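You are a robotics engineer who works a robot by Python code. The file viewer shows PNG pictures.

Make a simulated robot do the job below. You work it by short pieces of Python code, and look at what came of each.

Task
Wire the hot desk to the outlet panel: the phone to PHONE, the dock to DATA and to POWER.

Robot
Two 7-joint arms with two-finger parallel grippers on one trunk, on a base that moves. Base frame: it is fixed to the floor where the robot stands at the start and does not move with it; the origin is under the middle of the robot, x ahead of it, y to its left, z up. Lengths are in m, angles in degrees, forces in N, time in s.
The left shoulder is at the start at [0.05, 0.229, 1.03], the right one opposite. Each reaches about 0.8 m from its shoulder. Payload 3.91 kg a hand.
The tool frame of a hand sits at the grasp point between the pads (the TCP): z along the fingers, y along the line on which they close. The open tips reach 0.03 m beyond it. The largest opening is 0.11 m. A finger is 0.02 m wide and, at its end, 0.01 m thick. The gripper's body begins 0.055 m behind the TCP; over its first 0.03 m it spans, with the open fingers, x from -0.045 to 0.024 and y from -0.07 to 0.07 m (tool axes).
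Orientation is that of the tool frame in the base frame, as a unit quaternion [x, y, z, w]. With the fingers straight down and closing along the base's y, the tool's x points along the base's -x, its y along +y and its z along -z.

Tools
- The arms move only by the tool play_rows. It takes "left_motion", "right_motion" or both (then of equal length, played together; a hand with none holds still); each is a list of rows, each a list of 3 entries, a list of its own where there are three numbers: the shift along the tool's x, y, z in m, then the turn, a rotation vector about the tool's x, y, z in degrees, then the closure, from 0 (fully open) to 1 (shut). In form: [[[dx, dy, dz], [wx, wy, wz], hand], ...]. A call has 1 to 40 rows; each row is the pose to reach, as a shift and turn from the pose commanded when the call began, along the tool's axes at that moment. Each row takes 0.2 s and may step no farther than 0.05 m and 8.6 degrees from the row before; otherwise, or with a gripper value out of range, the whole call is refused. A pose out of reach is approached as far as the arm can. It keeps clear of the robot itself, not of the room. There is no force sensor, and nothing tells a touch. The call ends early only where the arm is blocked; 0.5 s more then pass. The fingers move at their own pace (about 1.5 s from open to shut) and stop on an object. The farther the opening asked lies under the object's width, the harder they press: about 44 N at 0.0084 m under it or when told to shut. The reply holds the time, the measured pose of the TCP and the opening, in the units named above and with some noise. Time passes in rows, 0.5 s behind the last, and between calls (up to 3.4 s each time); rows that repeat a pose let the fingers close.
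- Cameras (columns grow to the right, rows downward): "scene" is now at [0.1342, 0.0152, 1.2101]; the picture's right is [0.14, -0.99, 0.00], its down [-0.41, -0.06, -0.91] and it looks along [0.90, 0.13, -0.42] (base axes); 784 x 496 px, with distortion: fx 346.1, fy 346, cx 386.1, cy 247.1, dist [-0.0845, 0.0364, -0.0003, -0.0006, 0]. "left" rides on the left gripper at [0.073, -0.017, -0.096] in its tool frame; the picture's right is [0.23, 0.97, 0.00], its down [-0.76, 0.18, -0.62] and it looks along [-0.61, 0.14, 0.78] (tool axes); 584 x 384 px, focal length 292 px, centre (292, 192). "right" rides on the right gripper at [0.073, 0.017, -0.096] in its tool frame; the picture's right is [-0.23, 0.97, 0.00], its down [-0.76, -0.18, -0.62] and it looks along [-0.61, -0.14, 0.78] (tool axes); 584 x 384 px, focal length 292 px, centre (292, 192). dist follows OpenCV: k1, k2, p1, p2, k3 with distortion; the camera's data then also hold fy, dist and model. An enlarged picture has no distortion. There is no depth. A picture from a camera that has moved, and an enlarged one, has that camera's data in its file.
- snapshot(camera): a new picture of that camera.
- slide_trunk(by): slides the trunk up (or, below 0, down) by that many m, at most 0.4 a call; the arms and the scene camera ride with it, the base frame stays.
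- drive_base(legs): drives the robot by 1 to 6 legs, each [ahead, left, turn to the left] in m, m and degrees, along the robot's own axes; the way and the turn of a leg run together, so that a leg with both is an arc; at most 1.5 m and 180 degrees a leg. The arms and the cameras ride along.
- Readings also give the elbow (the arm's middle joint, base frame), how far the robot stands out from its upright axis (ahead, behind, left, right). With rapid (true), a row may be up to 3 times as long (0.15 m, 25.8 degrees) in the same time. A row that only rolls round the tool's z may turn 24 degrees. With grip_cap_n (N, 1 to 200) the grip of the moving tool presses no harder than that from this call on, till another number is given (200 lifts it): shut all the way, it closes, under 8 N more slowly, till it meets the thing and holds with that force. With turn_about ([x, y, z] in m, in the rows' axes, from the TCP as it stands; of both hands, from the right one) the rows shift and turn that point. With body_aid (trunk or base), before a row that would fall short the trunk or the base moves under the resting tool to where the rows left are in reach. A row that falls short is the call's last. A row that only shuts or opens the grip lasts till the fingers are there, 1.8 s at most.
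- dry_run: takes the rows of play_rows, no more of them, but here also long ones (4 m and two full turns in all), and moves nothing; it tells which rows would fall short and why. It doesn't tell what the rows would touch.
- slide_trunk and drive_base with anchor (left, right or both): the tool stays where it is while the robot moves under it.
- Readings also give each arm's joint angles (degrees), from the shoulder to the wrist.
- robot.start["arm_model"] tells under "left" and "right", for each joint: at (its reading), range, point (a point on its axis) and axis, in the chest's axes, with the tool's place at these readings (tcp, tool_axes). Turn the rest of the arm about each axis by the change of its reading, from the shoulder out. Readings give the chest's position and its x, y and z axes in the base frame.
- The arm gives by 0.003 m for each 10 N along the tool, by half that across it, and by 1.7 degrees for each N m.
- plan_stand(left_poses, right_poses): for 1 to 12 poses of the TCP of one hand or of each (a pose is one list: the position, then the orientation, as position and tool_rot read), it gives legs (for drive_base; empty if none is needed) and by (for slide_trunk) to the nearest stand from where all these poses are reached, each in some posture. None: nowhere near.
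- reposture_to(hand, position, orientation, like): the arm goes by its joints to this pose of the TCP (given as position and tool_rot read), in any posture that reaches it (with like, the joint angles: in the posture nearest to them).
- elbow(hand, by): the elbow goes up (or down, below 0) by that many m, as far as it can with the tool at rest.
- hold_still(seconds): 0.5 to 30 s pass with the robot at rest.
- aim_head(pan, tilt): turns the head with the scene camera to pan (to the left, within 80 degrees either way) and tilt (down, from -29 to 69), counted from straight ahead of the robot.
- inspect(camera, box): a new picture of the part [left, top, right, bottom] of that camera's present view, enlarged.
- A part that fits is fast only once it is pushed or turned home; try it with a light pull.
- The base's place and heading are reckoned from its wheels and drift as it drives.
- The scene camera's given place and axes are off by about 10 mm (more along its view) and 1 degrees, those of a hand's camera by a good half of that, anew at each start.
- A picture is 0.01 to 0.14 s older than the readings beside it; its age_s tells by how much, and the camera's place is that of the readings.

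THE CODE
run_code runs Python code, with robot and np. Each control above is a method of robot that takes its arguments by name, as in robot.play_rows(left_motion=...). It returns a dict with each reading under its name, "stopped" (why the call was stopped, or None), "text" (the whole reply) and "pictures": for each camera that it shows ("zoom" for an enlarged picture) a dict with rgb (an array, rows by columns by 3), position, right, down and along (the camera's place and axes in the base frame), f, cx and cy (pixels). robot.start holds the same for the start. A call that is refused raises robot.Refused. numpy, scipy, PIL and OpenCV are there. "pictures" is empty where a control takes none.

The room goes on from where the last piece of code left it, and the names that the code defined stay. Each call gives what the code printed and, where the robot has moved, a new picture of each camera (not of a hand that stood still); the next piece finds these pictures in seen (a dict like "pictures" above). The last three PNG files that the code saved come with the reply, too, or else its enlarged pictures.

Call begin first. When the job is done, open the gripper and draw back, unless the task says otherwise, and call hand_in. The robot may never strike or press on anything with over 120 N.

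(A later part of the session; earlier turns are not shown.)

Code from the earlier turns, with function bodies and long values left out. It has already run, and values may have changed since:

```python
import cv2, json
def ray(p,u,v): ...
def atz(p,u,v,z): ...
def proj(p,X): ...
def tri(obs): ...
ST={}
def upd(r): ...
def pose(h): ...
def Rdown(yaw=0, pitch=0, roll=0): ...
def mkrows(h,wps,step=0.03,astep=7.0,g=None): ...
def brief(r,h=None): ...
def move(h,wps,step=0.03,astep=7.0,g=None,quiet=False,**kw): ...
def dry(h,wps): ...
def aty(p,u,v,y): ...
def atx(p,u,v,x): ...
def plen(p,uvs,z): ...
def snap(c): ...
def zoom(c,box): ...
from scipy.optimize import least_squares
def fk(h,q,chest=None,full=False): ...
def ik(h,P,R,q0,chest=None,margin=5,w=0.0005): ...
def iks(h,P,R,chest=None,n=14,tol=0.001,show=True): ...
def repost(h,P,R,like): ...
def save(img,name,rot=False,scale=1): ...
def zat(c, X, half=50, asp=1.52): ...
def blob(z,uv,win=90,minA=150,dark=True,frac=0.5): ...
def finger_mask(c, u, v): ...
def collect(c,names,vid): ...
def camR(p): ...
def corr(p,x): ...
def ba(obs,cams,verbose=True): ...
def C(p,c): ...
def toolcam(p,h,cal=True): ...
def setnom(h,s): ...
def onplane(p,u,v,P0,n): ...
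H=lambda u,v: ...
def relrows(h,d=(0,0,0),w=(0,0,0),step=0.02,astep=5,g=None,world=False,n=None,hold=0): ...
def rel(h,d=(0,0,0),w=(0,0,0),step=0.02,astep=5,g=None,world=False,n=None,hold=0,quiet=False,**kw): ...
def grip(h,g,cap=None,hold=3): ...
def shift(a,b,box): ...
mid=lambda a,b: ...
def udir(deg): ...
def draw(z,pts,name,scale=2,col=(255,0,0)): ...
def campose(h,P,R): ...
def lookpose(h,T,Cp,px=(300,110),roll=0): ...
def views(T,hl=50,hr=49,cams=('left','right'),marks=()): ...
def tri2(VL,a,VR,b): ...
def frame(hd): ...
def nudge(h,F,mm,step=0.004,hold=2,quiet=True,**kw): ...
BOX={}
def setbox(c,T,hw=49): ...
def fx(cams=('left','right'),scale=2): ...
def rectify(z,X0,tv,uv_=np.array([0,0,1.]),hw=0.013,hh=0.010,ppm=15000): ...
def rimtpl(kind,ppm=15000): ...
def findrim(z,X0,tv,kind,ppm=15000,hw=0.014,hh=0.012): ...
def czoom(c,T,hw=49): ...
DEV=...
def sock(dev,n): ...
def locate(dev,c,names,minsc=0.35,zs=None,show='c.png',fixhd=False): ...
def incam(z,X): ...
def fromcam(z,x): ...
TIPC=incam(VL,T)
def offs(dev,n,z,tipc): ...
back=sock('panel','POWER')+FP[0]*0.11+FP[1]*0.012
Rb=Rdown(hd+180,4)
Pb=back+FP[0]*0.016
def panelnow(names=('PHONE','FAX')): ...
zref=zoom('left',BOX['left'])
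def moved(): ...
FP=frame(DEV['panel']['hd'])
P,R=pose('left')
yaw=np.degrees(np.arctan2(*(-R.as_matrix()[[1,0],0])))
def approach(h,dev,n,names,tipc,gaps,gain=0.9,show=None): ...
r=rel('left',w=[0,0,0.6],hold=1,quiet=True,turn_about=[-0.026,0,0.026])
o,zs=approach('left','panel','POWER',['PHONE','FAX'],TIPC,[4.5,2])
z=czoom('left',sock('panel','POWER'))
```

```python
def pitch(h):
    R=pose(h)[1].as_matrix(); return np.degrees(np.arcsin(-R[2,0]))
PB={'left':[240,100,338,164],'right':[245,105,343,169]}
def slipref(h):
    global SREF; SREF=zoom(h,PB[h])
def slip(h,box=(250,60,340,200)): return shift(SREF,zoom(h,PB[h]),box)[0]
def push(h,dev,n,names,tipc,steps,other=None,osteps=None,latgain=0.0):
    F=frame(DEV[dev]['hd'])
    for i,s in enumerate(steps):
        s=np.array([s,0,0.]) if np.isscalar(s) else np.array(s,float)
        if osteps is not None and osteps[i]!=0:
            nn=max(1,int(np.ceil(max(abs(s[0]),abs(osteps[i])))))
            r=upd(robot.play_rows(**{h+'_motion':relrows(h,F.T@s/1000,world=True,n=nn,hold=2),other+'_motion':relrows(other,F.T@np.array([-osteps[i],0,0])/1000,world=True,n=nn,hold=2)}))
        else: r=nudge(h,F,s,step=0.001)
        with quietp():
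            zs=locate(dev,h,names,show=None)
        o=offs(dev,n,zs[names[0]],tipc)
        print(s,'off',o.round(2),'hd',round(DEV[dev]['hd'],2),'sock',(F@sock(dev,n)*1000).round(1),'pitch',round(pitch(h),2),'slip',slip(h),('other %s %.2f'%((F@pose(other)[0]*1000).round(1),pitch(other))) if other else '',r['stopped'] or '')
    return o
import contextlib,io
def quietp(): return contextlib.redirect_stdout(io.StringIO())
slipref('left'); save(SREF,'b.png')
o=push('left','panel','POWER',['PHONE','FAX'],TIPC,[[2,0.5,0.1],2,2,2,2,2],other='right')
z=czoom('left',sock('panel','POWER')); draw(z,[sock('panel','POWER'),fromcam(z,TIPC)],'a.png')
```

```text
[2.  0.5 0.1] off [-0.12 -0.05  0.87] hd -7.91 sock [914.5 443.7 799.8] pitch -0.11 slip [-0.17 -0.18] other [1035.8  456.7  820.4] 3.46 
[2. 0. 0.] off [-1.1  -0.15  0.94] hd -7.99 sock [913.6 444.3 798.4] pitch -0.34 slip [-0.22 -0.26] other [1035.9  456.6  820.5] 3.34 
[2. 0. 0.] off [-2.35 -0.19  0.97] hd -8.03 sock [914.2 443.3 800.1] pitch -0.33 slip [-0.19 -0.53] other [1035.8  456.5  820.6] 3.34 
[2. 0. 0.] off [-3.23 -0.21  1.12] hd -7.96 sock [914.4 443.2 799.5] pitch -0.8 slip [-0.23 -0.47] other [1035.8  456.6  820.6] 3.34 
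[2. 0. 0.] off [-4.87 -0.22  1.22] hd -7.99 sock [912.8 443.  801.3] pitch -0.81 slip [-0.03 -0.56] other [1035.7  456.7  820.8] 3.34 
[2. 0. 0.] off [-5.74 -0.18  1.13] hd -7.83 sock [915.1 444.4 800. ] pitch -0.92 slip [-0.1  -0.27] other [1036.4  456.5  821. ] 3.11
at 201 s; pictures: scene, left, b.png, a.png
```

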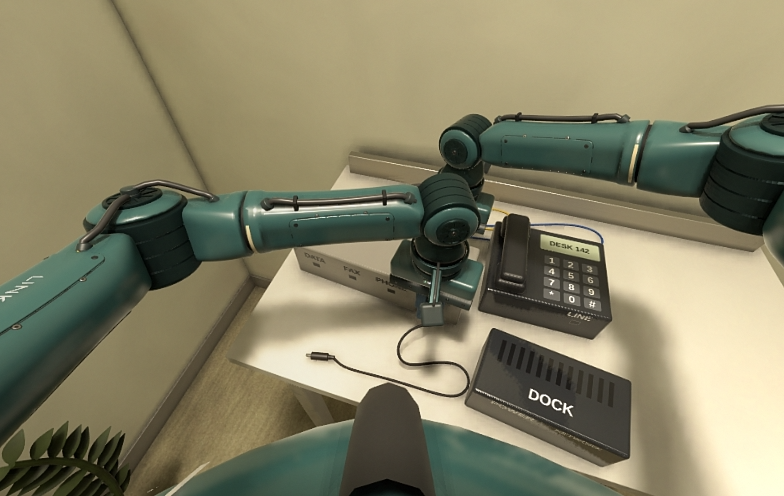

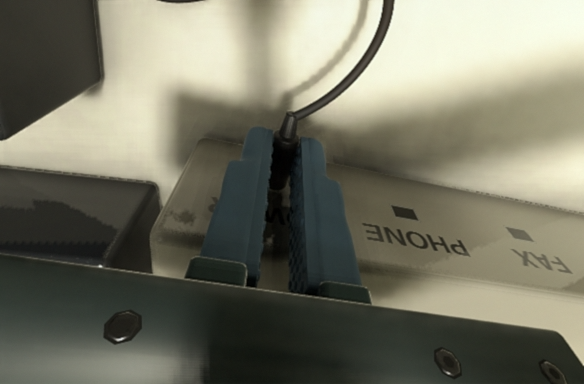

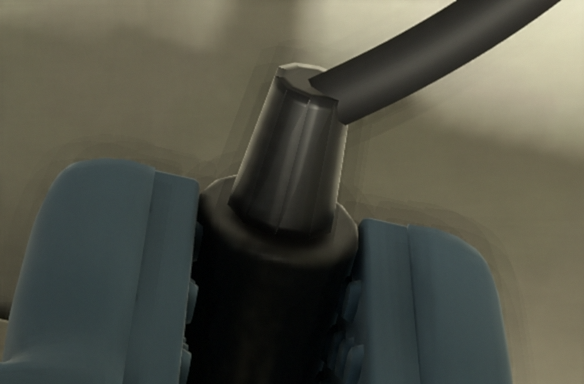

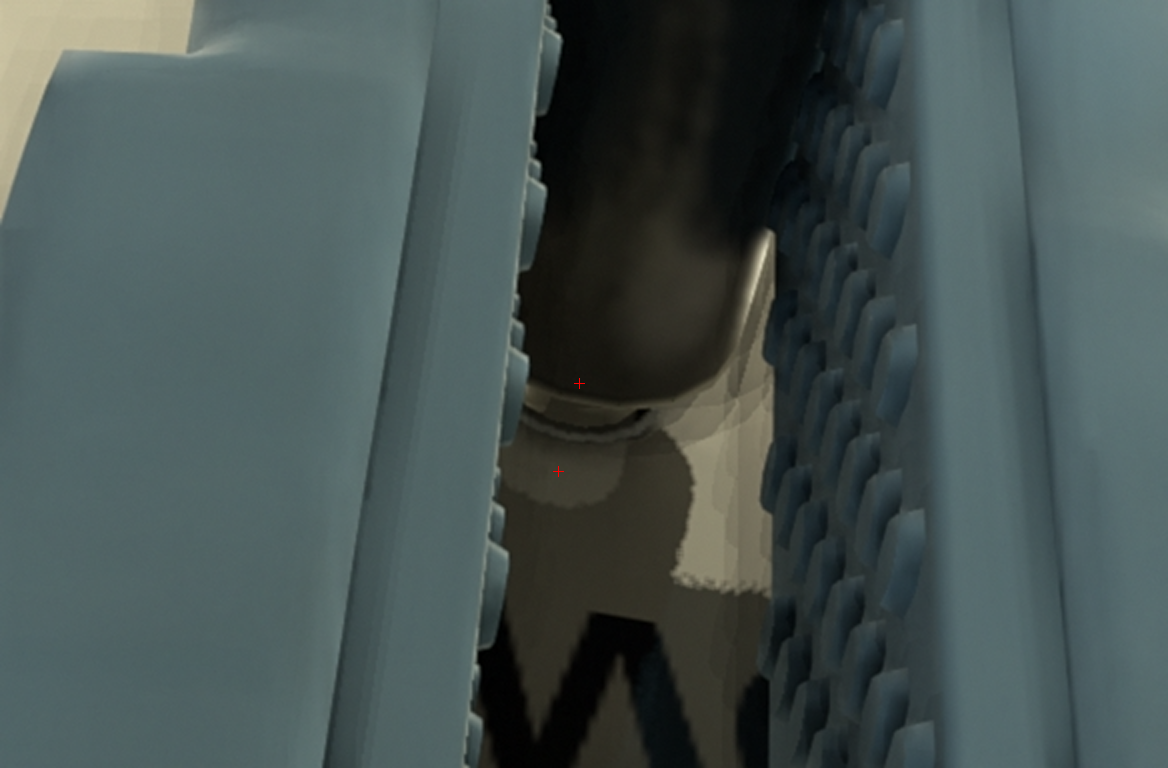

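```python
o=push('left','panel','POWER',['PHONE','FAX'],TIPC,[[1.5,0,0.7],2,2,2],other='right',osteps=[1,1,1,1])
z=czoom('left',sock('panel','POWER')); draw(z,[sock('panel','POWER'),fromcam(z,TIPC)],'a.png')
```

```text
[1.5 0.  0.7] off [-7.89 -0.04  0.91] hd -7.67 sock [915.6 441.4 799.2] pitch -0.92 slip [-0.09 -0.29] other [1037.8  454.3  822.3] 2.88 
[2. 0. 0.] off [-9.33 -0.19  1.23] hd -7.79 sock [915.4 440.7 800.5] pitch -1.15 slip [-0.09 -0.37] other [1038.5  453.1  822.4] 2.88 
[2. 0. 0.] off [-10.03  -0.3    1.45] hd -7.9 sock [916.1 440.5 800.6] pitch -1.15 slip [-0.06 -0.36] other [1037.5  453.5  823.7] 2.77 
[2. 0. 0.] off [-9.98 -0.25  1.4 ] hd -7.79 sock [916.4 442.1 800.5] pitch -1.52 slip [-0.01 -0.97] other [1037.7  452.9  824. ] 2.43
at 204 s; pictures: scene, left, a.png
```

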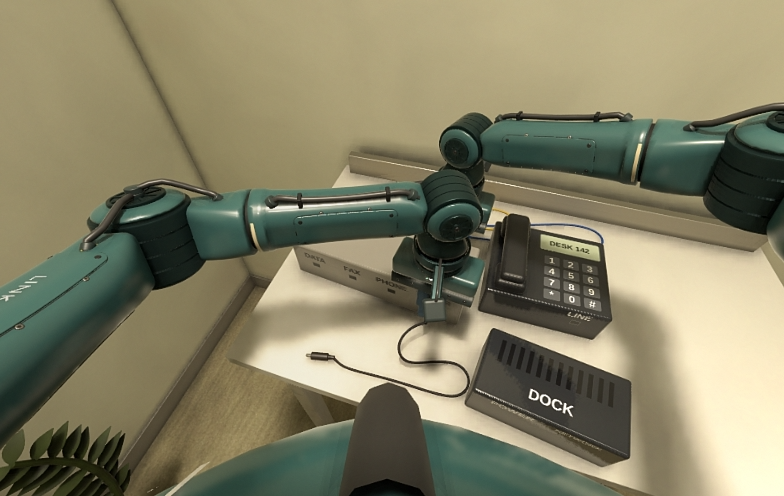

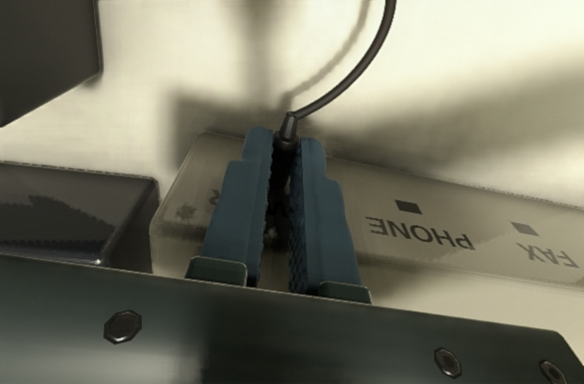

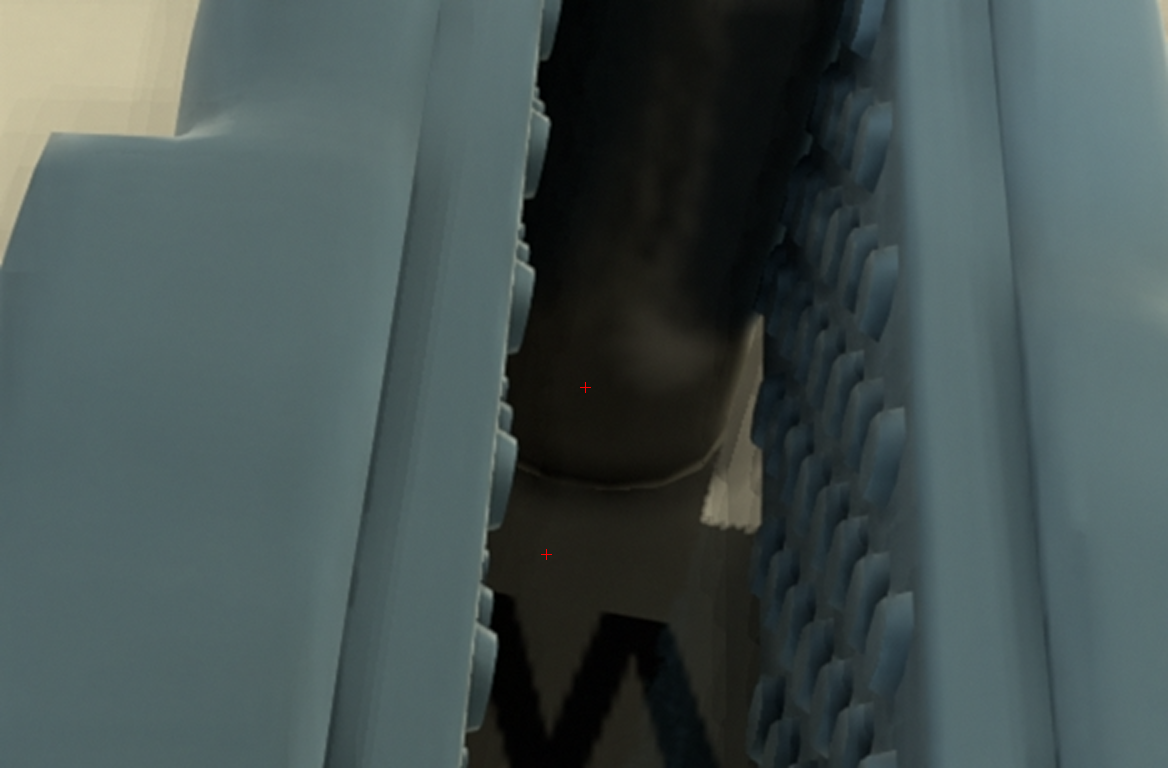

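```python
o=push('left','panel','POWER',['PHONE','FAX'],TIPC,[-3,-3,-1,-1,-1],other='right',osteps=[-4,-4,-3,0,0])
z=czoom('left',sock('panel','POWER')); draw(z,[sock('panel','POWER'),fromcam(z,TIPC)],'a.png')
```

```text
[-3.  0.  0.] off [-9.94 -0.18  1.26] hd -7.66 sock [915.7 439.9 799.9] pitch -0.79 slip [-0.04 -0.25] other [1039.1  453.8  823. ] 3.24 
[-3.  0.  0.] off [-10.03  -0.25   1.33] hd -7.71 sock [915.9 440.6 800.9] pitch -0.46 slip [ 0.07 -0.05] other [1040.   454.9  823.1] 3.81 
[-1.  0.  0.] off [-10.04  -0.26   1.33] hd -7.71 sock [915.8 440.5 800.9] pitch -0.45 slip [ 0.09 -0.03] other [1043.6  454.8  822.3] 3.81 
[-1.  0.  0.] off [-9.91 -0.18  1.12] hd -7.75 sock [916.5 440.6 800.3] pitch -0.22 slip [-0.02 -0.24] other [1043.7  454.8  822.2] 3.81 
[-1.  0.  0.] off [-9.9  -0.18  1.1 ] hd -7.75 sock [916.5 440.6 800.4] pitch -0.22 slip [ 0.09 -0.09] other [1043.7  454.8  822.2] 3.81
at 209 s; pictures: scene, right, a.png
```

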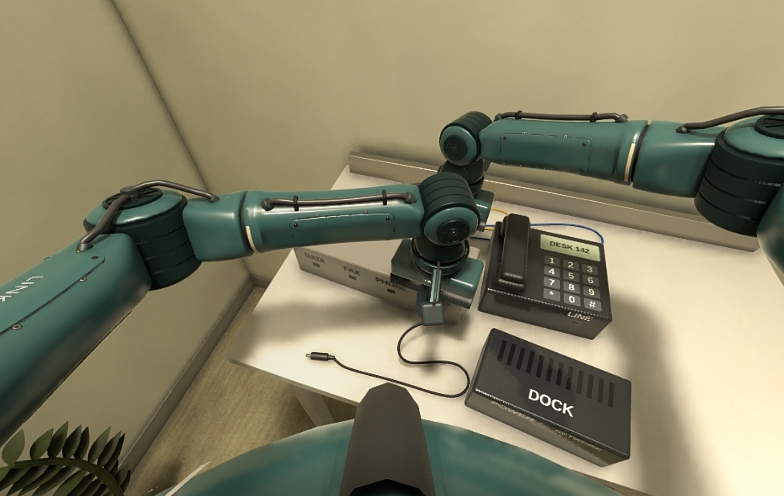

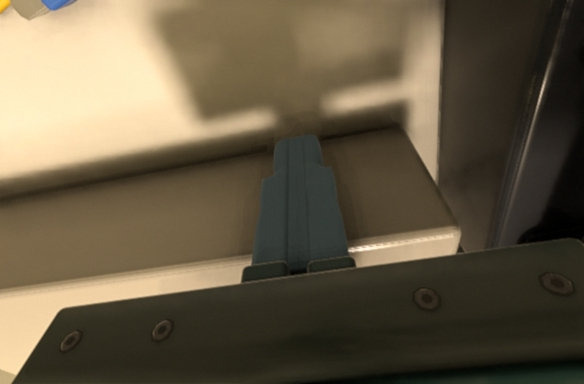

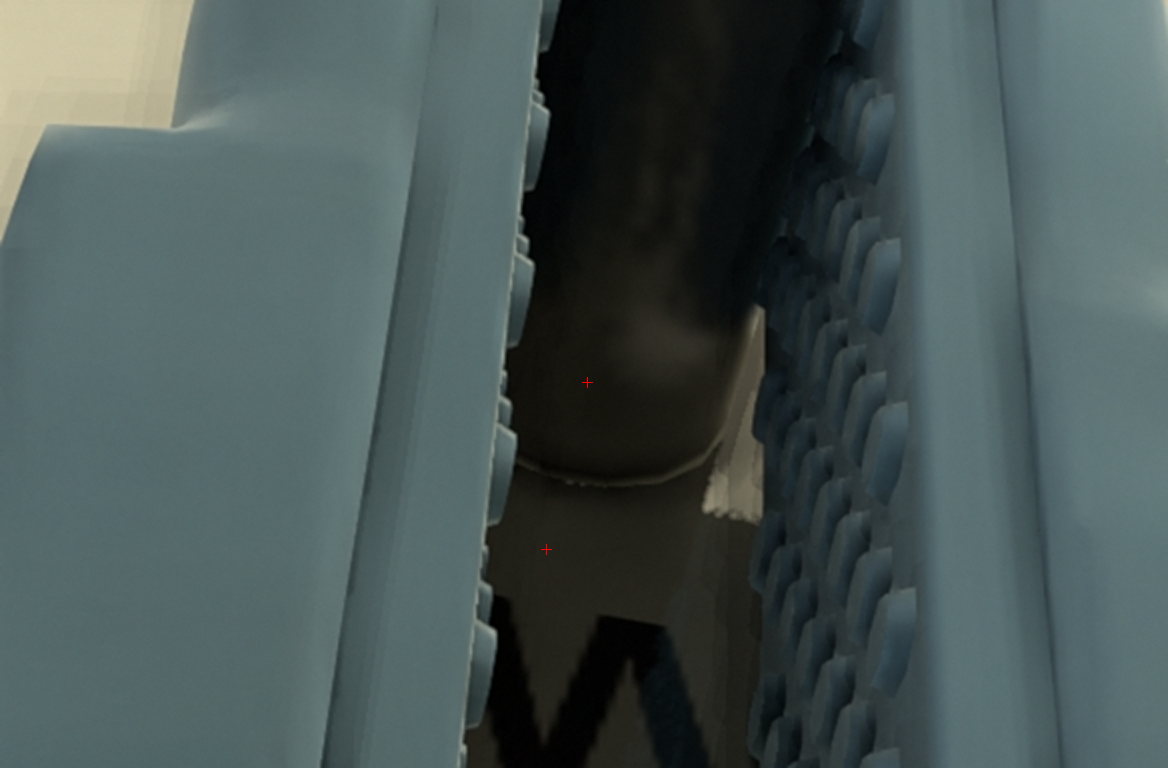

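```python
o=push('left','panel','POWER',['PHONE','FAX'],TIPC,[-1,-1])
```

```text
[-1.  0.  0.] off [-10.05  -0.3    1.29] hd -8.13 sock [914.1 441.6 800.3] pitch -0.24 slip [0.26 0.04]  
[-1.  0.  0.] off [-9.72 -0.12  0.89] hd -8.44 sock [913.3 440.1 799.8] pitch -0.24 slip [0.2  0.02]
at 211 s; pictures: scene, 528_zoom.png, 530_zoom.png, 531_zoom.png
```

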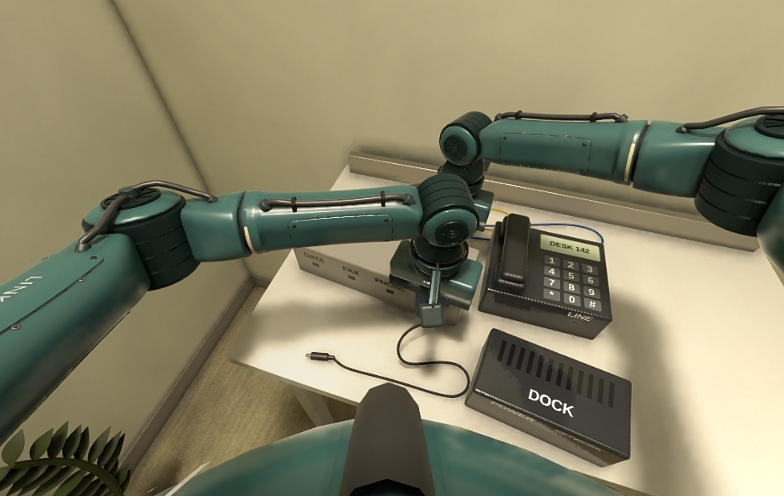

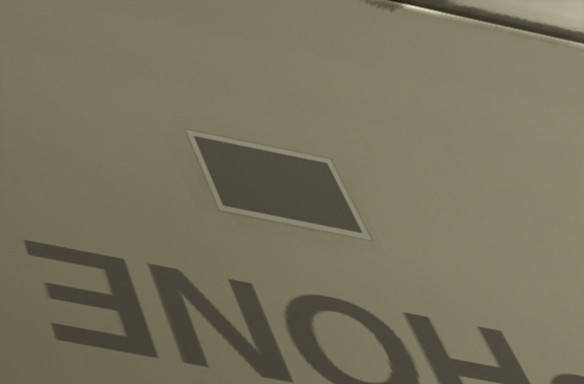

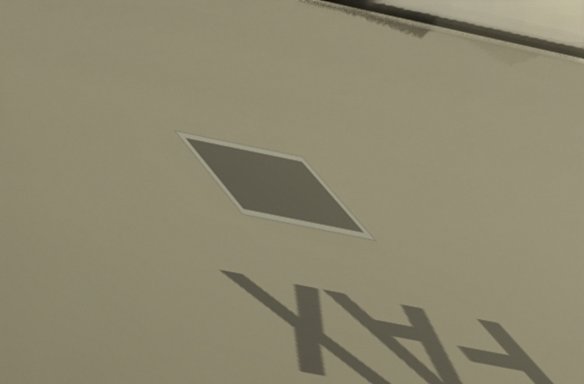

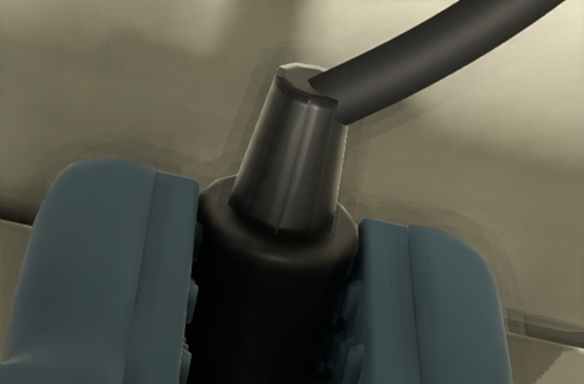

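```python
o=push('left','panel','POWER',['PHONE','FAX'],TIPC,[2.5])
r=grip('left',0.68,hold=3)
r=rel('left',[0.004,0,-0.05],step=0.01)
r=rel('right',FP[0]*0.006+[0,0,0.0],world=True,quiet=True)
r=rel('right',[0,0,0.13],world=True)
z=czoom('left',sock('panel','POWER')-FP[0]*0.015,80); draw(z,[],'a.png')
```

```text
[2.5 0.  0. ] off [-9.67 -0.05  0.8 ] hd -8.26 sock [909.2 451.4 798.6] pitch -0.58 slip [ 0.   -0.22]  
left [0.9507, 0.3157, 0.8294] [0.071, 0.997, 0.002, 0.0] w 0.0353 q [71.0, 4.9, -88.9, 89.2, 71.1, -89.5, 61.0] el [0.8255, 0.589, 1.03]
t 213.2 stopped None base [0.5515, 0.2689, 14.9] chest [0.557, 0.2698, 1.1312]
left [0.9482, 0.3147, 0.8793] [0.071, 0.997, 0.002, 0.0] w 0.0353 q [75.4, 5.3, -85.5, 92.6, 75.5, -93.9, 63.0] el [0.8351, 0.591, 1.0542]
t 214.8 stopped None base [0.5515, 0.2689, 14.9] chest [0.5573, 0.2699, 1.1309]
right [1.1003, 0.3067, 0.954] [0.997, -0.064, -0.033, -0.005] w 0.0 q [96.7, 23.0, -99.5, 74.6, 101.6, -86.0, -107.0] el [0.9743, 0.0395, 1.1687]
t 217.2 stopped None base [0.5514, 0.2689, 14.9] chest [0.5572, 0.2707, 1.1344]
at 217 s; pictures: scene, right, left, a.png
```

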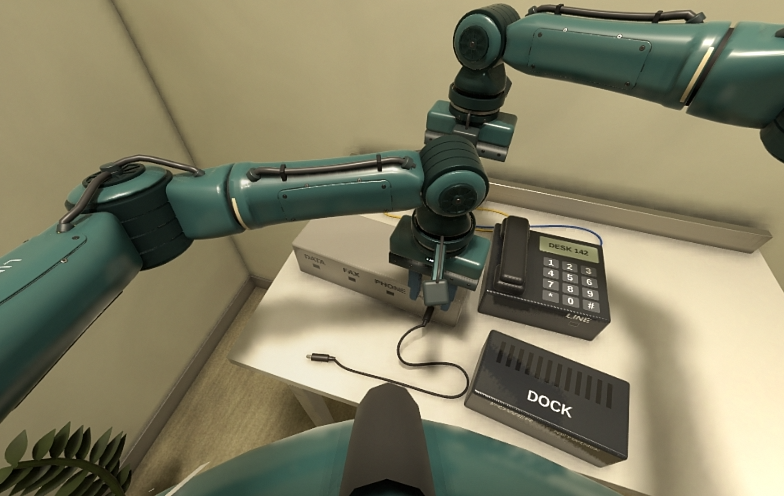

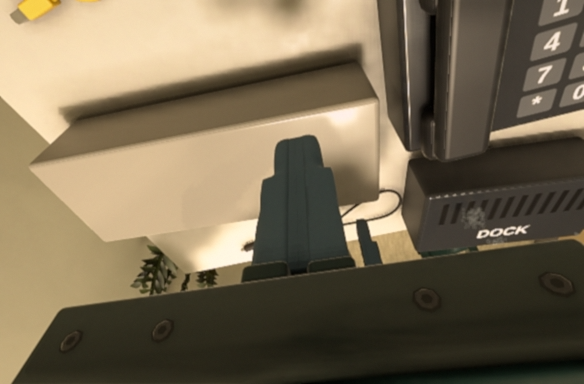

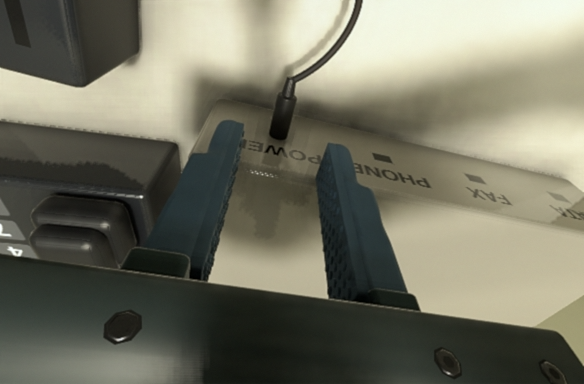

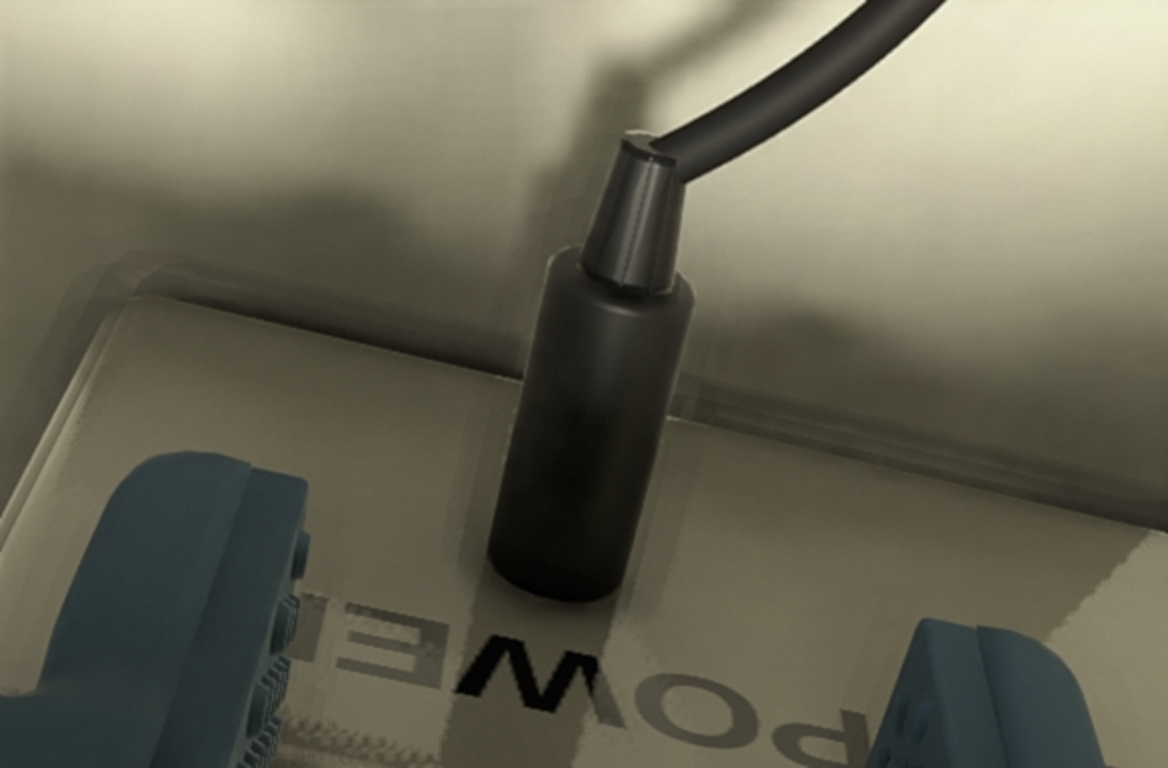

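```python
r=move('right',[([1.10,0.2,1.0],Rdown(130)),([1.05,0.10,1.0],Rdown(80))],quiet=True)
r=move('left',[([0.94,0.42,0.96],Rdown(15))],quiet=True)
def goto(x,y,hd,anchor=None):
    bx,by,bh=ST['robot x, y, heading']; dh=hd-bh
    # arc: the way is along the robot's own (turning) axes
    m=np.radians(bh+dh/2); d=np.array([x-bx,y-by]); k=1 if abs(dh)<1e-3 else np.radians(dh/2)/np.sin(np.radians(dh/2))
    leg=[k*(d[0]*np.cos(m)+d[1]*np.sin(m)),k*(-d[0]*np.sin(m)+d[1]*np.cos(m)),dh]
    kw={} if anchor is None else {'anchor':anchor}
    r=upd(robot.drive_base(legs=[[float(v) for v in leg]],**kw)); brief(r); return r
r=goto(0.46,0.17,0)
```

```text
left [0.8727, 0.2171, 0.9616] [-0.002, 1.0, -0.002, -0.001] w 0.0353 q [82.4, 23.2, -77.7, 104.9, 85.8, -100.6, 80.7] el [0.8023, 0.5038, 1.0966]
right [0.8984, -0.1191, 0.9984] [-0.537, 0.844, 0.0, 0.001] w 0.0 q [111.1, 61.1, -105.3, 107.5, 100.6, -90.1, -19.7] el [0.6756, -0.3188, 1.1849]
t 223.9 stopped None base [0.4665, 0.1731, 0.0] chest [0.464, 0.1715, 1.1293]
at 224 s; pictures: scene, right, left
```

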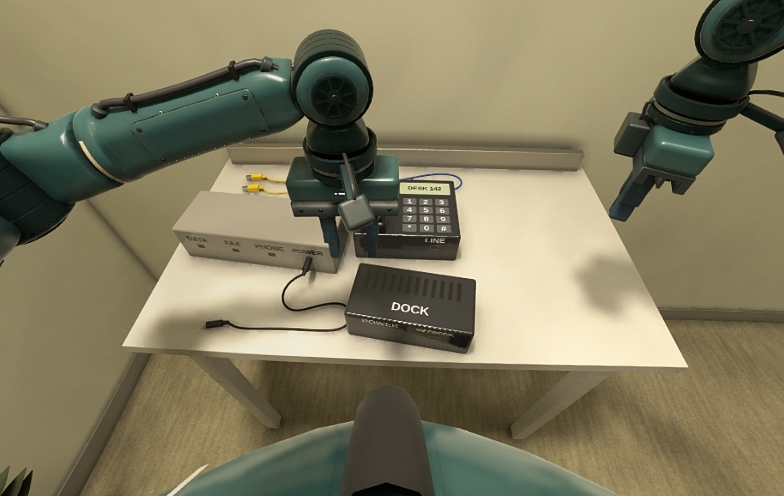

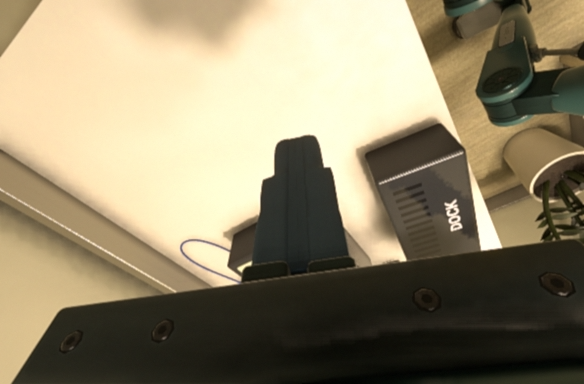

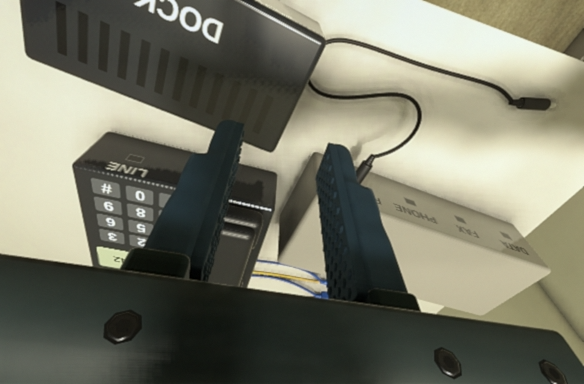

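```python
DEV['dock']=dict(o=np.array([0.8155,0.107,0.798]),hd=-10.6,s={'NET':(0,'rj'),'DPOW':(0.078,'dc')})
r=move('left',[([0.80,0.17,0.90],Rdown(-5,10)),([0.765,0.15,0.85],Rdown(-10,20))],g=0.0)
r=rel('left',hold=3,quiet=True)
z=czoom('left',sock('dock','NET')+udir(79.4)*0.04,130); draw(z,[sock('dock','NET'),sock('dock','DPOW')],'a.png'); DZ=z
```

```text
left [0.7616, 0.1488, 0.8463] [0.087, 0.981, -0.016, 0.172] w 0.1093 q [72.0, 11.4, -98.5, 124.4, 49.2, -94.9, 103.0] el [0.8054, 0.4455, 1.0311]
t 225.8 stopped None base [0.4661, 0.1728, 0.0] chest [0.4639, 0.1714, 1.1293]
at 227 s; pictures: scene, left, a.png
```

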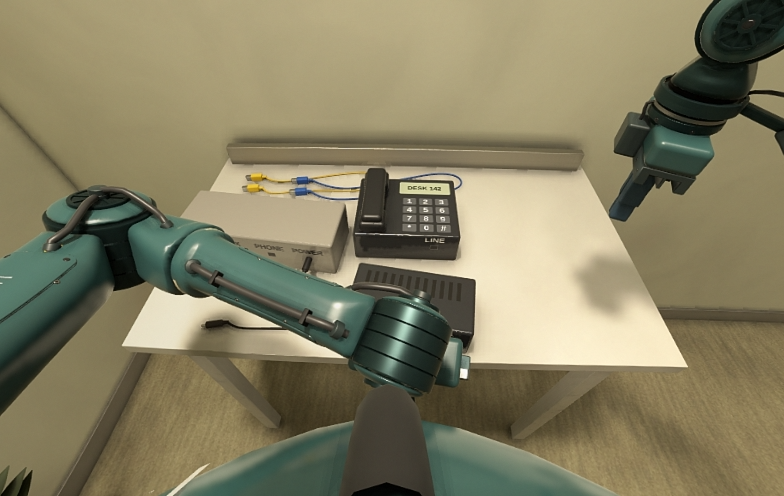

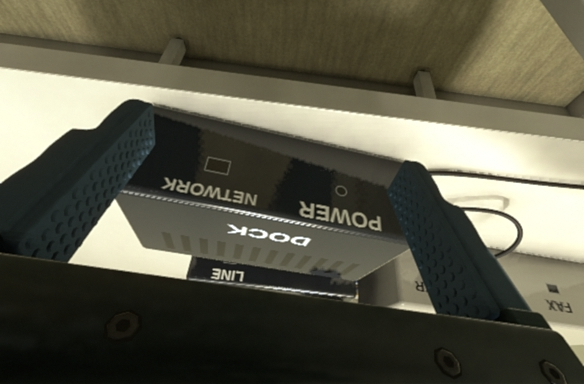

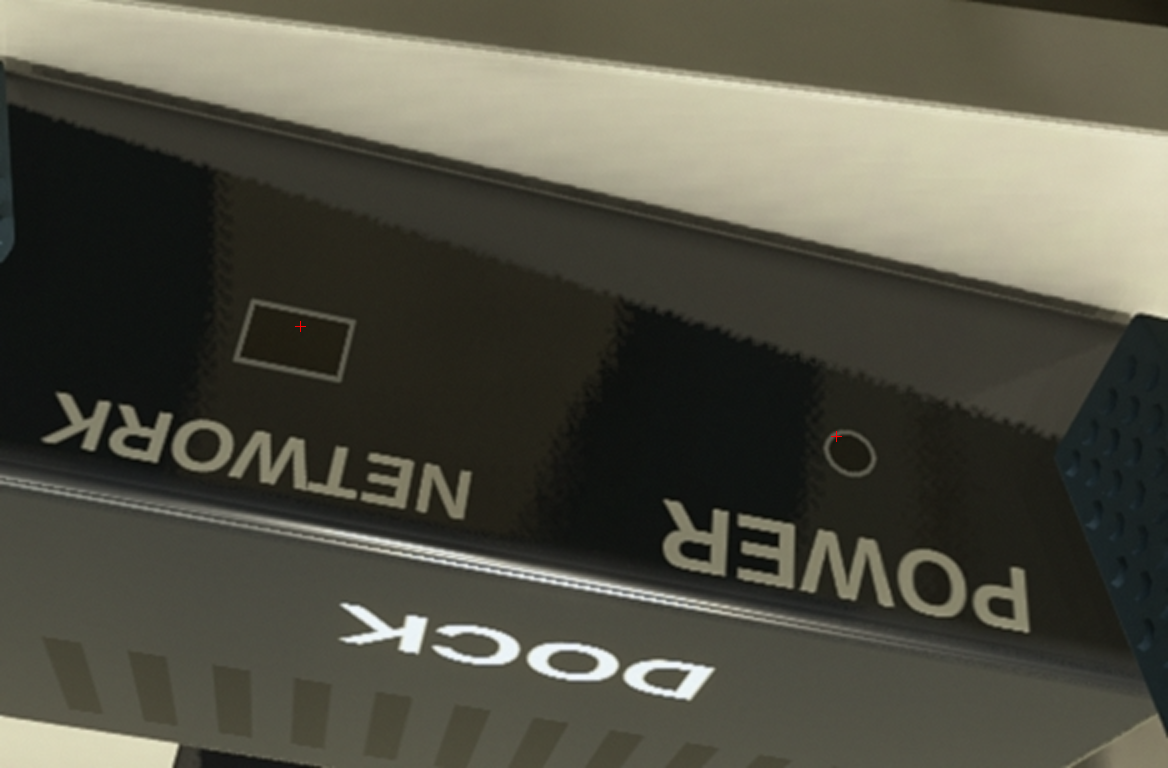

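```python
DEV['dock']['s']['DPOW']=(0.0803,'dc'); DEV['dock']['o'][2]=0.8
DV=[]
def dockview():
    zs={n:czoom('left',sock('dock',n),60) for n in ('NET','DPOW')}; out={}
    for n in zs:
        X,sc,vis=findrim(zs[n],sock('dock',n),udir(DEV['dock']['hd']+90),DEV['dock']['s'][n][1]); out[n]=(zs[n],proj(zs[n],X),sc)
    print({n:round(v[2],2) for n,v in out.items()}); DV.append(out)
dockview()
DT=czoom('left',sock('dock','NET')+udir(79.4)*0.04+[0,0,0.008],125)
for w in [([0.775,0.15,0.87],Rdown(-10,0)),([0.77,0.19,0.865],Rdown(-45,10)),([0.775,0.11,0.865],Rdown(25,10)),([0.78,0.15,0.85],Rdown(-10,5))]:
    r=move('left',[w],quiet=True); upd(robot.hold_still(seconds=0.5)); dockview()
X={}
for n in('NET','DPOW'):
    X[n],e=tri([(v[n][0],*v[n][1]) for v in DV if v[n][2]>0.5]); print(n,X[n],np.array(e)*1000)
d=X['DPOW']-X['NET']; print(np.linalg.norm(d),np.degrees(np.arctan2(d[1],d[0]))-90)
```

```text
{'NET': 0.83, 'DPOW': 0.81}
{'NET': 0.82, 'DPOW': 0.8}
{'NET': 0.83, 'DPOW': 0.81}
{'NET': 0.79, 'DPOW': 0.75}
{'NET': 0.84, 'DPOW': 0.66}
NET [0.8133 0.1079 0.8011] [0.8862 0.2319 0.7944 0.8037 0.3369]
DPOW [0.8279 0.1862 0.8009] [1.065  0.5193 0.789  0.8951 0.612 ]
0.07961627932986734 -10.600032116001188
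at 235 s; pictures: scene, left, 578_zoom.png, 582_zoom.png, 584_zoom.png
```

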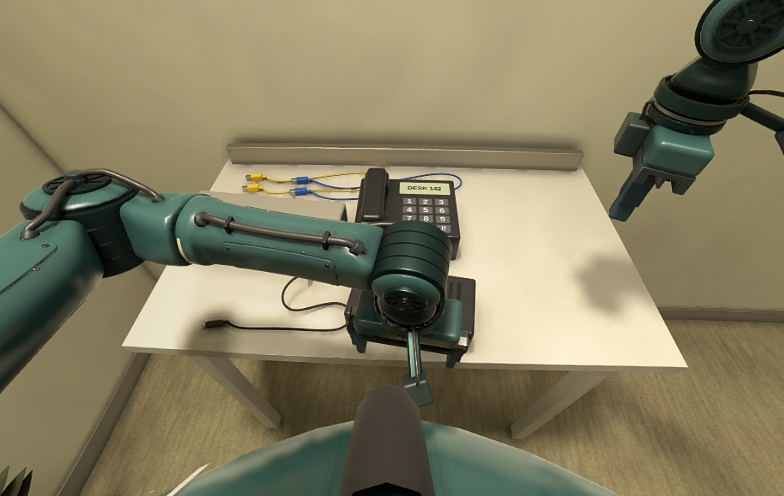

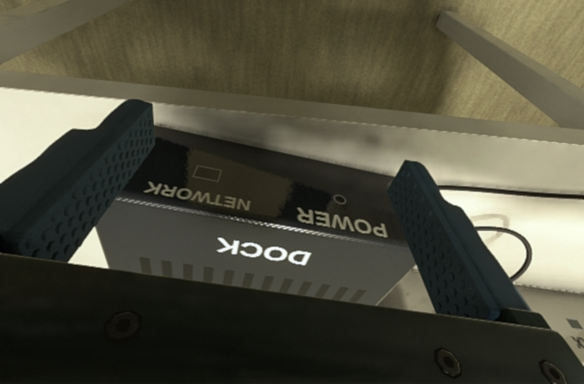

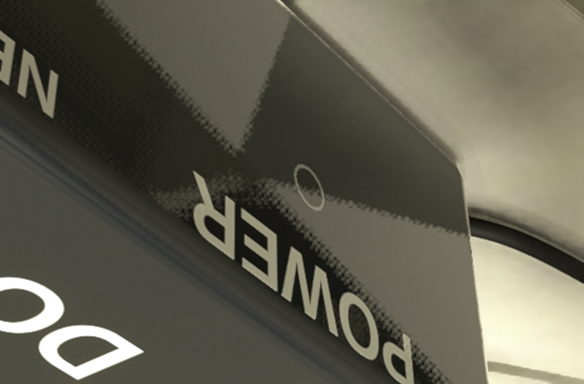

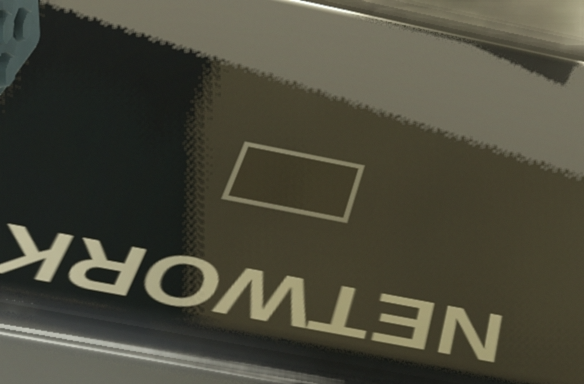

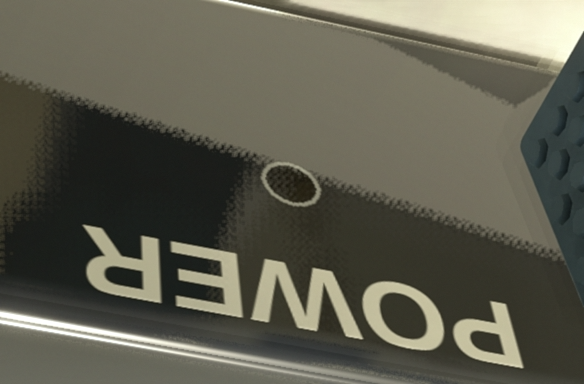

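```python
def rimsize(z,X0,tv):
    ppm=30000; im=rectify(z,X0,tv,hw=0.010,hh=0.008,ppm=ppm); g=cv2.cvtColor(im,cv2.COLOR_RGB2GRAY).astype(np.float32)
    Hh,W=g.shape; pr=g[Hh//2-90:Hh//2+90].mean(0); d=np.gradient(cv2.GaussianBlur(pr[None],(0,0),1.5)[0])
    def pk(d,a,b):
        i=a+np.argmax(d[a:b]); return i+0.5*(d[i-1]-d[i+1])/(d[i-1]-2*d[i]+d[i+1])
    l=pk(-d,70,130); r_=pk(d,470,530); lo=pk(d,60,110); ro=pk(-d,490,540)
    return round((r_-l)/30,3),round((ro-lo)/30,3)
DEV['dock']['o']=X['NET'].copy(); DEV['dock']['s']['DPOW']=(0.0796,'dc')
for v in (DV[0],DV[1],DV[4]):
    locate('dock','left',['NET','DPOW'],zs={n:v[n][0] for n in v},show=None); print(rimsize(v['NET'][0],sock('dock','NET'),udir(DEV['dock']['hd']+90)))
keep=dict(DEV['panel']); locate('panel','left',['PHONE','FAX'],zs=zs,show=None)
print([rimsize(zs[n],sock('panel',n),udir(DEV['panel']['hd']+90)) for n in('PHONE','FAX')])
```

```text
dock [0.8143 0.1074 0.8013] -10.54 [('NET', 0.83), ('DPOW', 0.83)] res [-0. -0.  0.  0.]
(np.float64(12.946), np.float64(14.25))
dock [0.8127 0.1081 0.8016] -10.4 [('NET', 0.87), ('DPOW', 0.87)] res [ 0.  0. -0. -0.]
(np.float64(12.994), np.float64(14.23))
dock [0.8137 0.1074 0.8005] -10.55 [('NET', 0.86), ('DPOW', 0.7)] res [ 0.  0. -0. -0.]
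(np.float64(12.978), np.float64(14.202))
panel [0.9671 0.3131 0.7991] -7.98 [('PHONE', 0.91), ('FAX', 0.91)] res [ 0.  0. -0. -0.]
[(np.float64(13.129), np.float64(14.235)), (np.float64(13.077), np.float64(14.155))]
at 235 s; pictures: none, as the robot has not moved
```

```python
DEV['dock']['s']['DPOW']=(0.0799,'dc')
def sock(dev,n):
    D=DEV[dev]; s=D['s'][n]; return D['o']+udir(D['hd']+90)*s[0]+np.array([0,0,s[2] if len(s)>2 else 0])
TPL={}
def feat(im):
    g=cv2.GaussianBlur(cv2.cvtColor(im,cv2.COLOR_RGB2GRAY).astype(np.float32),(0,0),1.5)
    return np.sqrt(np.hypot(cv2.Sobel(g,cv2.CV_32F,1,0),cv2.Sobel(g,cv2.CV_32F,0,1))+4)
def addtpl(dev,name,z,t,dz,hw=0.007,hh=0.006):
    DEV[dev]['s'][name]=(t,name,dz); im=rectify(z,sock(dev,name),udir(DEV[dev]['hd']+90),hw=hw,hh=hh); TPL[name]=feat(im); return im
_findrim=findrim
def findrim(z,X0,tv,kind,ppm=15000,hw=0.014,hh=0.012):
    if kind not in TPL: return _findrim(z,X0,tv,kind,ppm,hw,hh)
    im=rectify(z,X0,tv,hw=hw,hh=hh,ppm=ppm); t=TPL[kind]
    res=cv2.matchTemplate(feat(im),t,cv2.TM_CCOEFF_NORMED); _,sc,_,(i,j)=cv2.minMaxLoc(res)
    sp=lambda a,b,c:0.5*(a-c)/(a-2*b+c)
    dx=sp(*res[j,i-1:i+2]) if 0<i<res.shape[1]-1 else 0; dy=sp(*res[j-1:j+2,i]) if 0<j<res.shape[0]-1 else 0
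    cx=i+dx+t.shape[1]/2; cy=j+dy+t.shape[0]/2
    X=X0-(cx/ppm-hw)*tv-(cy/ppm-hh)*np.array([0,0,1.])
    vis=im.copy(); cv2.rectangle(vis,(i,j),(i+t.shape[1],j+t.shape[0]),(255,0,0),1)
    return X,float(sc),vis
v=DV[4]; locate('dock','left',['NET','DPOW'],zs={n:v[n][0] for n in v},show=None)
ims=[addtpl('dock','dN',v['NET'][0],0.021,0.0175),addtpl('dock','dK',v['NET'][0],-0.017,0.0175),addtpl('dock','dP',v['DPOW'][0],0.0799+0.019,0.016),addtpl('dock','dR',v['DPOW'][0],0.0799-0.019,0.016)]
save(np.hstack(ims),'a.png')
for v in DV:
    zs_={'NET':v['NET'][0],'dN':v['NET'][0],'dK':v['NET'][0],'DPOW':v['DPOW'][0],'dP':v['DPOW'][0],'dR':v['DPOW'][0]}
    locate('dock','left',['NET','DPOW'],zs=zs_,show=None)
    locate('dock','left',['NET','dN','dK','dP'],zs=zs_,show=None)
```

```text
dock [0.8141 0.1072 0.8   ] -10.55 [('NET', 0.86), ('DPOW', 0.69)] res [-0. -0.  0.  0.]
dock [0.8148 0.1072 0.8009] -10.55 [('NET', 0.83), ('DPOW', 0.82)] res [-0. -0.  0.  0.]
dock [0.8087 0.1065 0.8147] -14.04 [('NET', 0.43)] res [-0. -0.]
Traceback (most recent call last):
  File "code70", line 26, in <module>
    locate('dock','left',['NET','DPOW'],zs=zs_,show=None)
    ~~~~~~^^^^^^^^^^^^^^^^^^^^^^^^^^^^^^^^^^^^^^^^^^^^^^^
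  File "code54", line 43, in locate
    s=least_squares(f,np.r_[D['o'],D['hd']],x_scale=[1e-3]*3+[1]); D['o']=s.x[:3]; D['hd']=s.x[3]
  File "code54", line 42, in f
    def f(x): return np.r_[np.concatenate([proj(zs[n],x[:3]+udir(x[3]+90)*D['s'][n][0])-uv for n,uv,sc in obs]),(x[3]-hd0)*(100 if fixhd else 0.01),(x[:3]-o0)*10]
                           ~~~~~~~~~~~~~~^^^^^^^^^^^^^^^^^^^^^^^^^^^^^^^^^^^^^^^^^^^^^^^^^^^^^^^^^^^^^^^^^^^^^^
ValueError: need at least one array to concatenate
at 235 s; pictures: a.png
```

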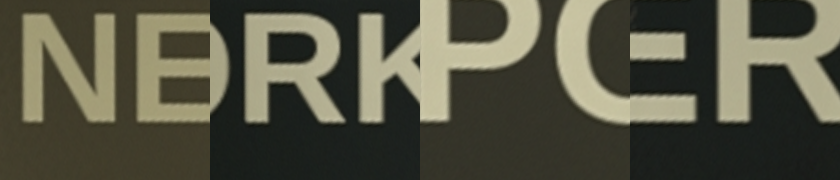

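```python
def locate(dev,c,names,minsc=0.45,zs=None,show='c.png',fixhd=False):
    D=DEV[dev]
    if zs is None: zs={n:czoom(c,sock(dev,n)) for n in names}
    for it in range(3):
        obs=[];vs=[]
        for n in names:
            X,sc,vis=findrim(zs[n],sock(dev,n),udir(D['hd']+90),D['s'][n][1]); vs.append(vis)
            if sc>minsc: obs.append((n,proj(zs[n],X),sc))
        if len(obs)<2:
            if show: save(np.hstack(vs),show)
            raise RuntimeError('too few landmarks %s'%[(o[0],o[2]) for o in obs])
        hd0=D['hd']; o0=D['o'].copy()
        def f(x): return np.r_[np.concatenate([proj(zs[n],x[:3]+udir(x[3]+90)*D['s'][n][0]+[0,0,(D['s'][n]+(0,))[2]])-uv for n,uv,sc in obs]),(x[3]-hd0)*(100 if fixhd else 0.01),(x[:3]-o0)*10]
        s=least_squares(f,np.r_[D['o'],D['hd']],x_scale=[1e-3]*3+[1]); D['o']=s.x[:3]; D['hd']=s.x[3]
    D['res']=np.abs(s.fun[:-4]).max(); D['used']=[o[0] for o in obs]
    print(dev,D['o'],round(D['hd'],2),[(n,round(sc,2)) for n,uv,sc in obs],'res',s.fun[:-4].round(1))
    if show: save(np.hstack(vs),show)
    return zs
DEV['dock']['o']=X['NET'].copy(); DEV['dock']['hd']=-10.55
v=DV[4]; locate('dock','left',['NET','DPOW'],zs={n:v[n][0] for n in v},show=None)
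ims=[addtpl('dock','dN',v['NET'][0],0.021,0.0185,hh=0.005),addtpl('dock','dK',v['NET'][0],-0.016,0.0185,hh=0.005),addtpl('dock','dP',v['DPOW'][0],0.0799+0.020,0.018),addtpl('dock','dR',v['DPOW'][0],0.0799-0.020,0.018)]
for v in DV:
    zs_={'NET':v['NET'][0],'dN':v['NET'][0],'dK':v['NET'][0],'DPOW':v['DPOW'][0],'dP':v['DPOW'][0],'dR':v['DPOW'][0]}
    locate('dock','left',['NET','DPOW'],zs=zs_,show=None)
    locate('dock','left',['NET','dN','dK','dP'],zs=zs_,show=None)
```

```text
dock [0.8141 0.1072 0.8   ] -10.55 [('NET', 0.86), ('DPOW', 0.69)] res [-0. -0.  0.  0.]
dock [0.8148 0.1072 0.8009] -10.55 [('NET', 0.83), ('DPOW', 0.82)] res [-0. -0.  0.  0.]
dock [0.8148 0.1072 0.8008] -10.43 [('NET', 0.83), ('dN', 0.96), ('dK', 0.99), ('dP', 0.97)] res [-0.1 -0.9  0.   0.3  0.1  0.6 -0.1 -0.1]
dock [0.8131 0.108  0.801 ] -10.4 [('NET', 0.87), ('DPOW', 0.86)] res [ 0.  0. -0. -0.]
dock [0.813  0.108  0.8012] -10.4 [('NET', 0.87), ('dN', 0.99), ('dK', 0.97), ('dP', 0.98)] res [ 0.   0.3 -0.1 -0.1  0.1 -0.2  0.1  0. ]
dock [0.8142 0.1081 0.8006] -10.53 [('NET', 0.84), ('DPOW', 0.83)] res [-0.  0.  0. -0.]
dock [0.814  0.1085 0.8008] -10.48 [('NET', 0.85), ('dN', 0.97), ('dK', 0.98), ('dP', 0.99)] res [ 1.1 -0.6 -0.4  0.2 -0.5  0.3 -0.1  0. ]
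dock [0.8133 0.1083 0.7998] -10.42 [('NET', 0.83), ('DPOW', 0.83)] res [-0. -0.  0.  0.]
dock [0.8134 0.1081 0.7997] -10.41 [('NET', 0.83), ('dN', 0.51), ('dK', 0.95), ('dP', 0.82)] res [-1.4 -0.7  0.2  0.1  0.9  0.4  0.1  0.1]
dock [0.8141 0.1072 0.8   ] -10.55 [('NET', 0.86), ('DPOW', 0.69)] res [ 0. -0. -0.  0.]
dock [0.8141 0.1072 0.8   ] -10.55 [('NET', 0.86), ('dN', 1.0), ('dK', 1.0), ('dP', 1.0)] res [ 0. -0.  0.  0. -0. -0. -0. -0.]
at 235 s; pictures: none, as the robot has not moved
```

```python
r=move('left',[([0.79,0.2,0.92],Rdown(0)),([0.865,0.47,0.88],Rdown(0)),([0.88,0.48,0.85],Rdown(0))],quiet=True)
upd(robot.hold_still(seconds=0.5))
KA=czoom('left',[0.86,0.468,0.769],75); save(KA,'a.png',scale=2)
r=move('left',[([0.86,0.47,0.85],Rdown(95))],g=0.6)
upd(robot.hold_still(seconds=0.5))
KB=czoom('left',[0.86,0.468,0.769],75); save(KB,'b.png',scale=2)
```

```text
left [0.8589, 0.4711, 0.8516] [0.741, -0.671, -0.002, 0.001] w 0.0437 q [69.4, 66.5, -81.8, 114.1, 78.2, -83.7, 143.0] el [0.6434, 0.6765, 1.0813]
t 242.4 stopped None base [0.4661, 0.1728, 0.0] chest [0.4636, 0.1689, 1.1267]
at 243 s; pictures: scene, left, a.png, b.png
```

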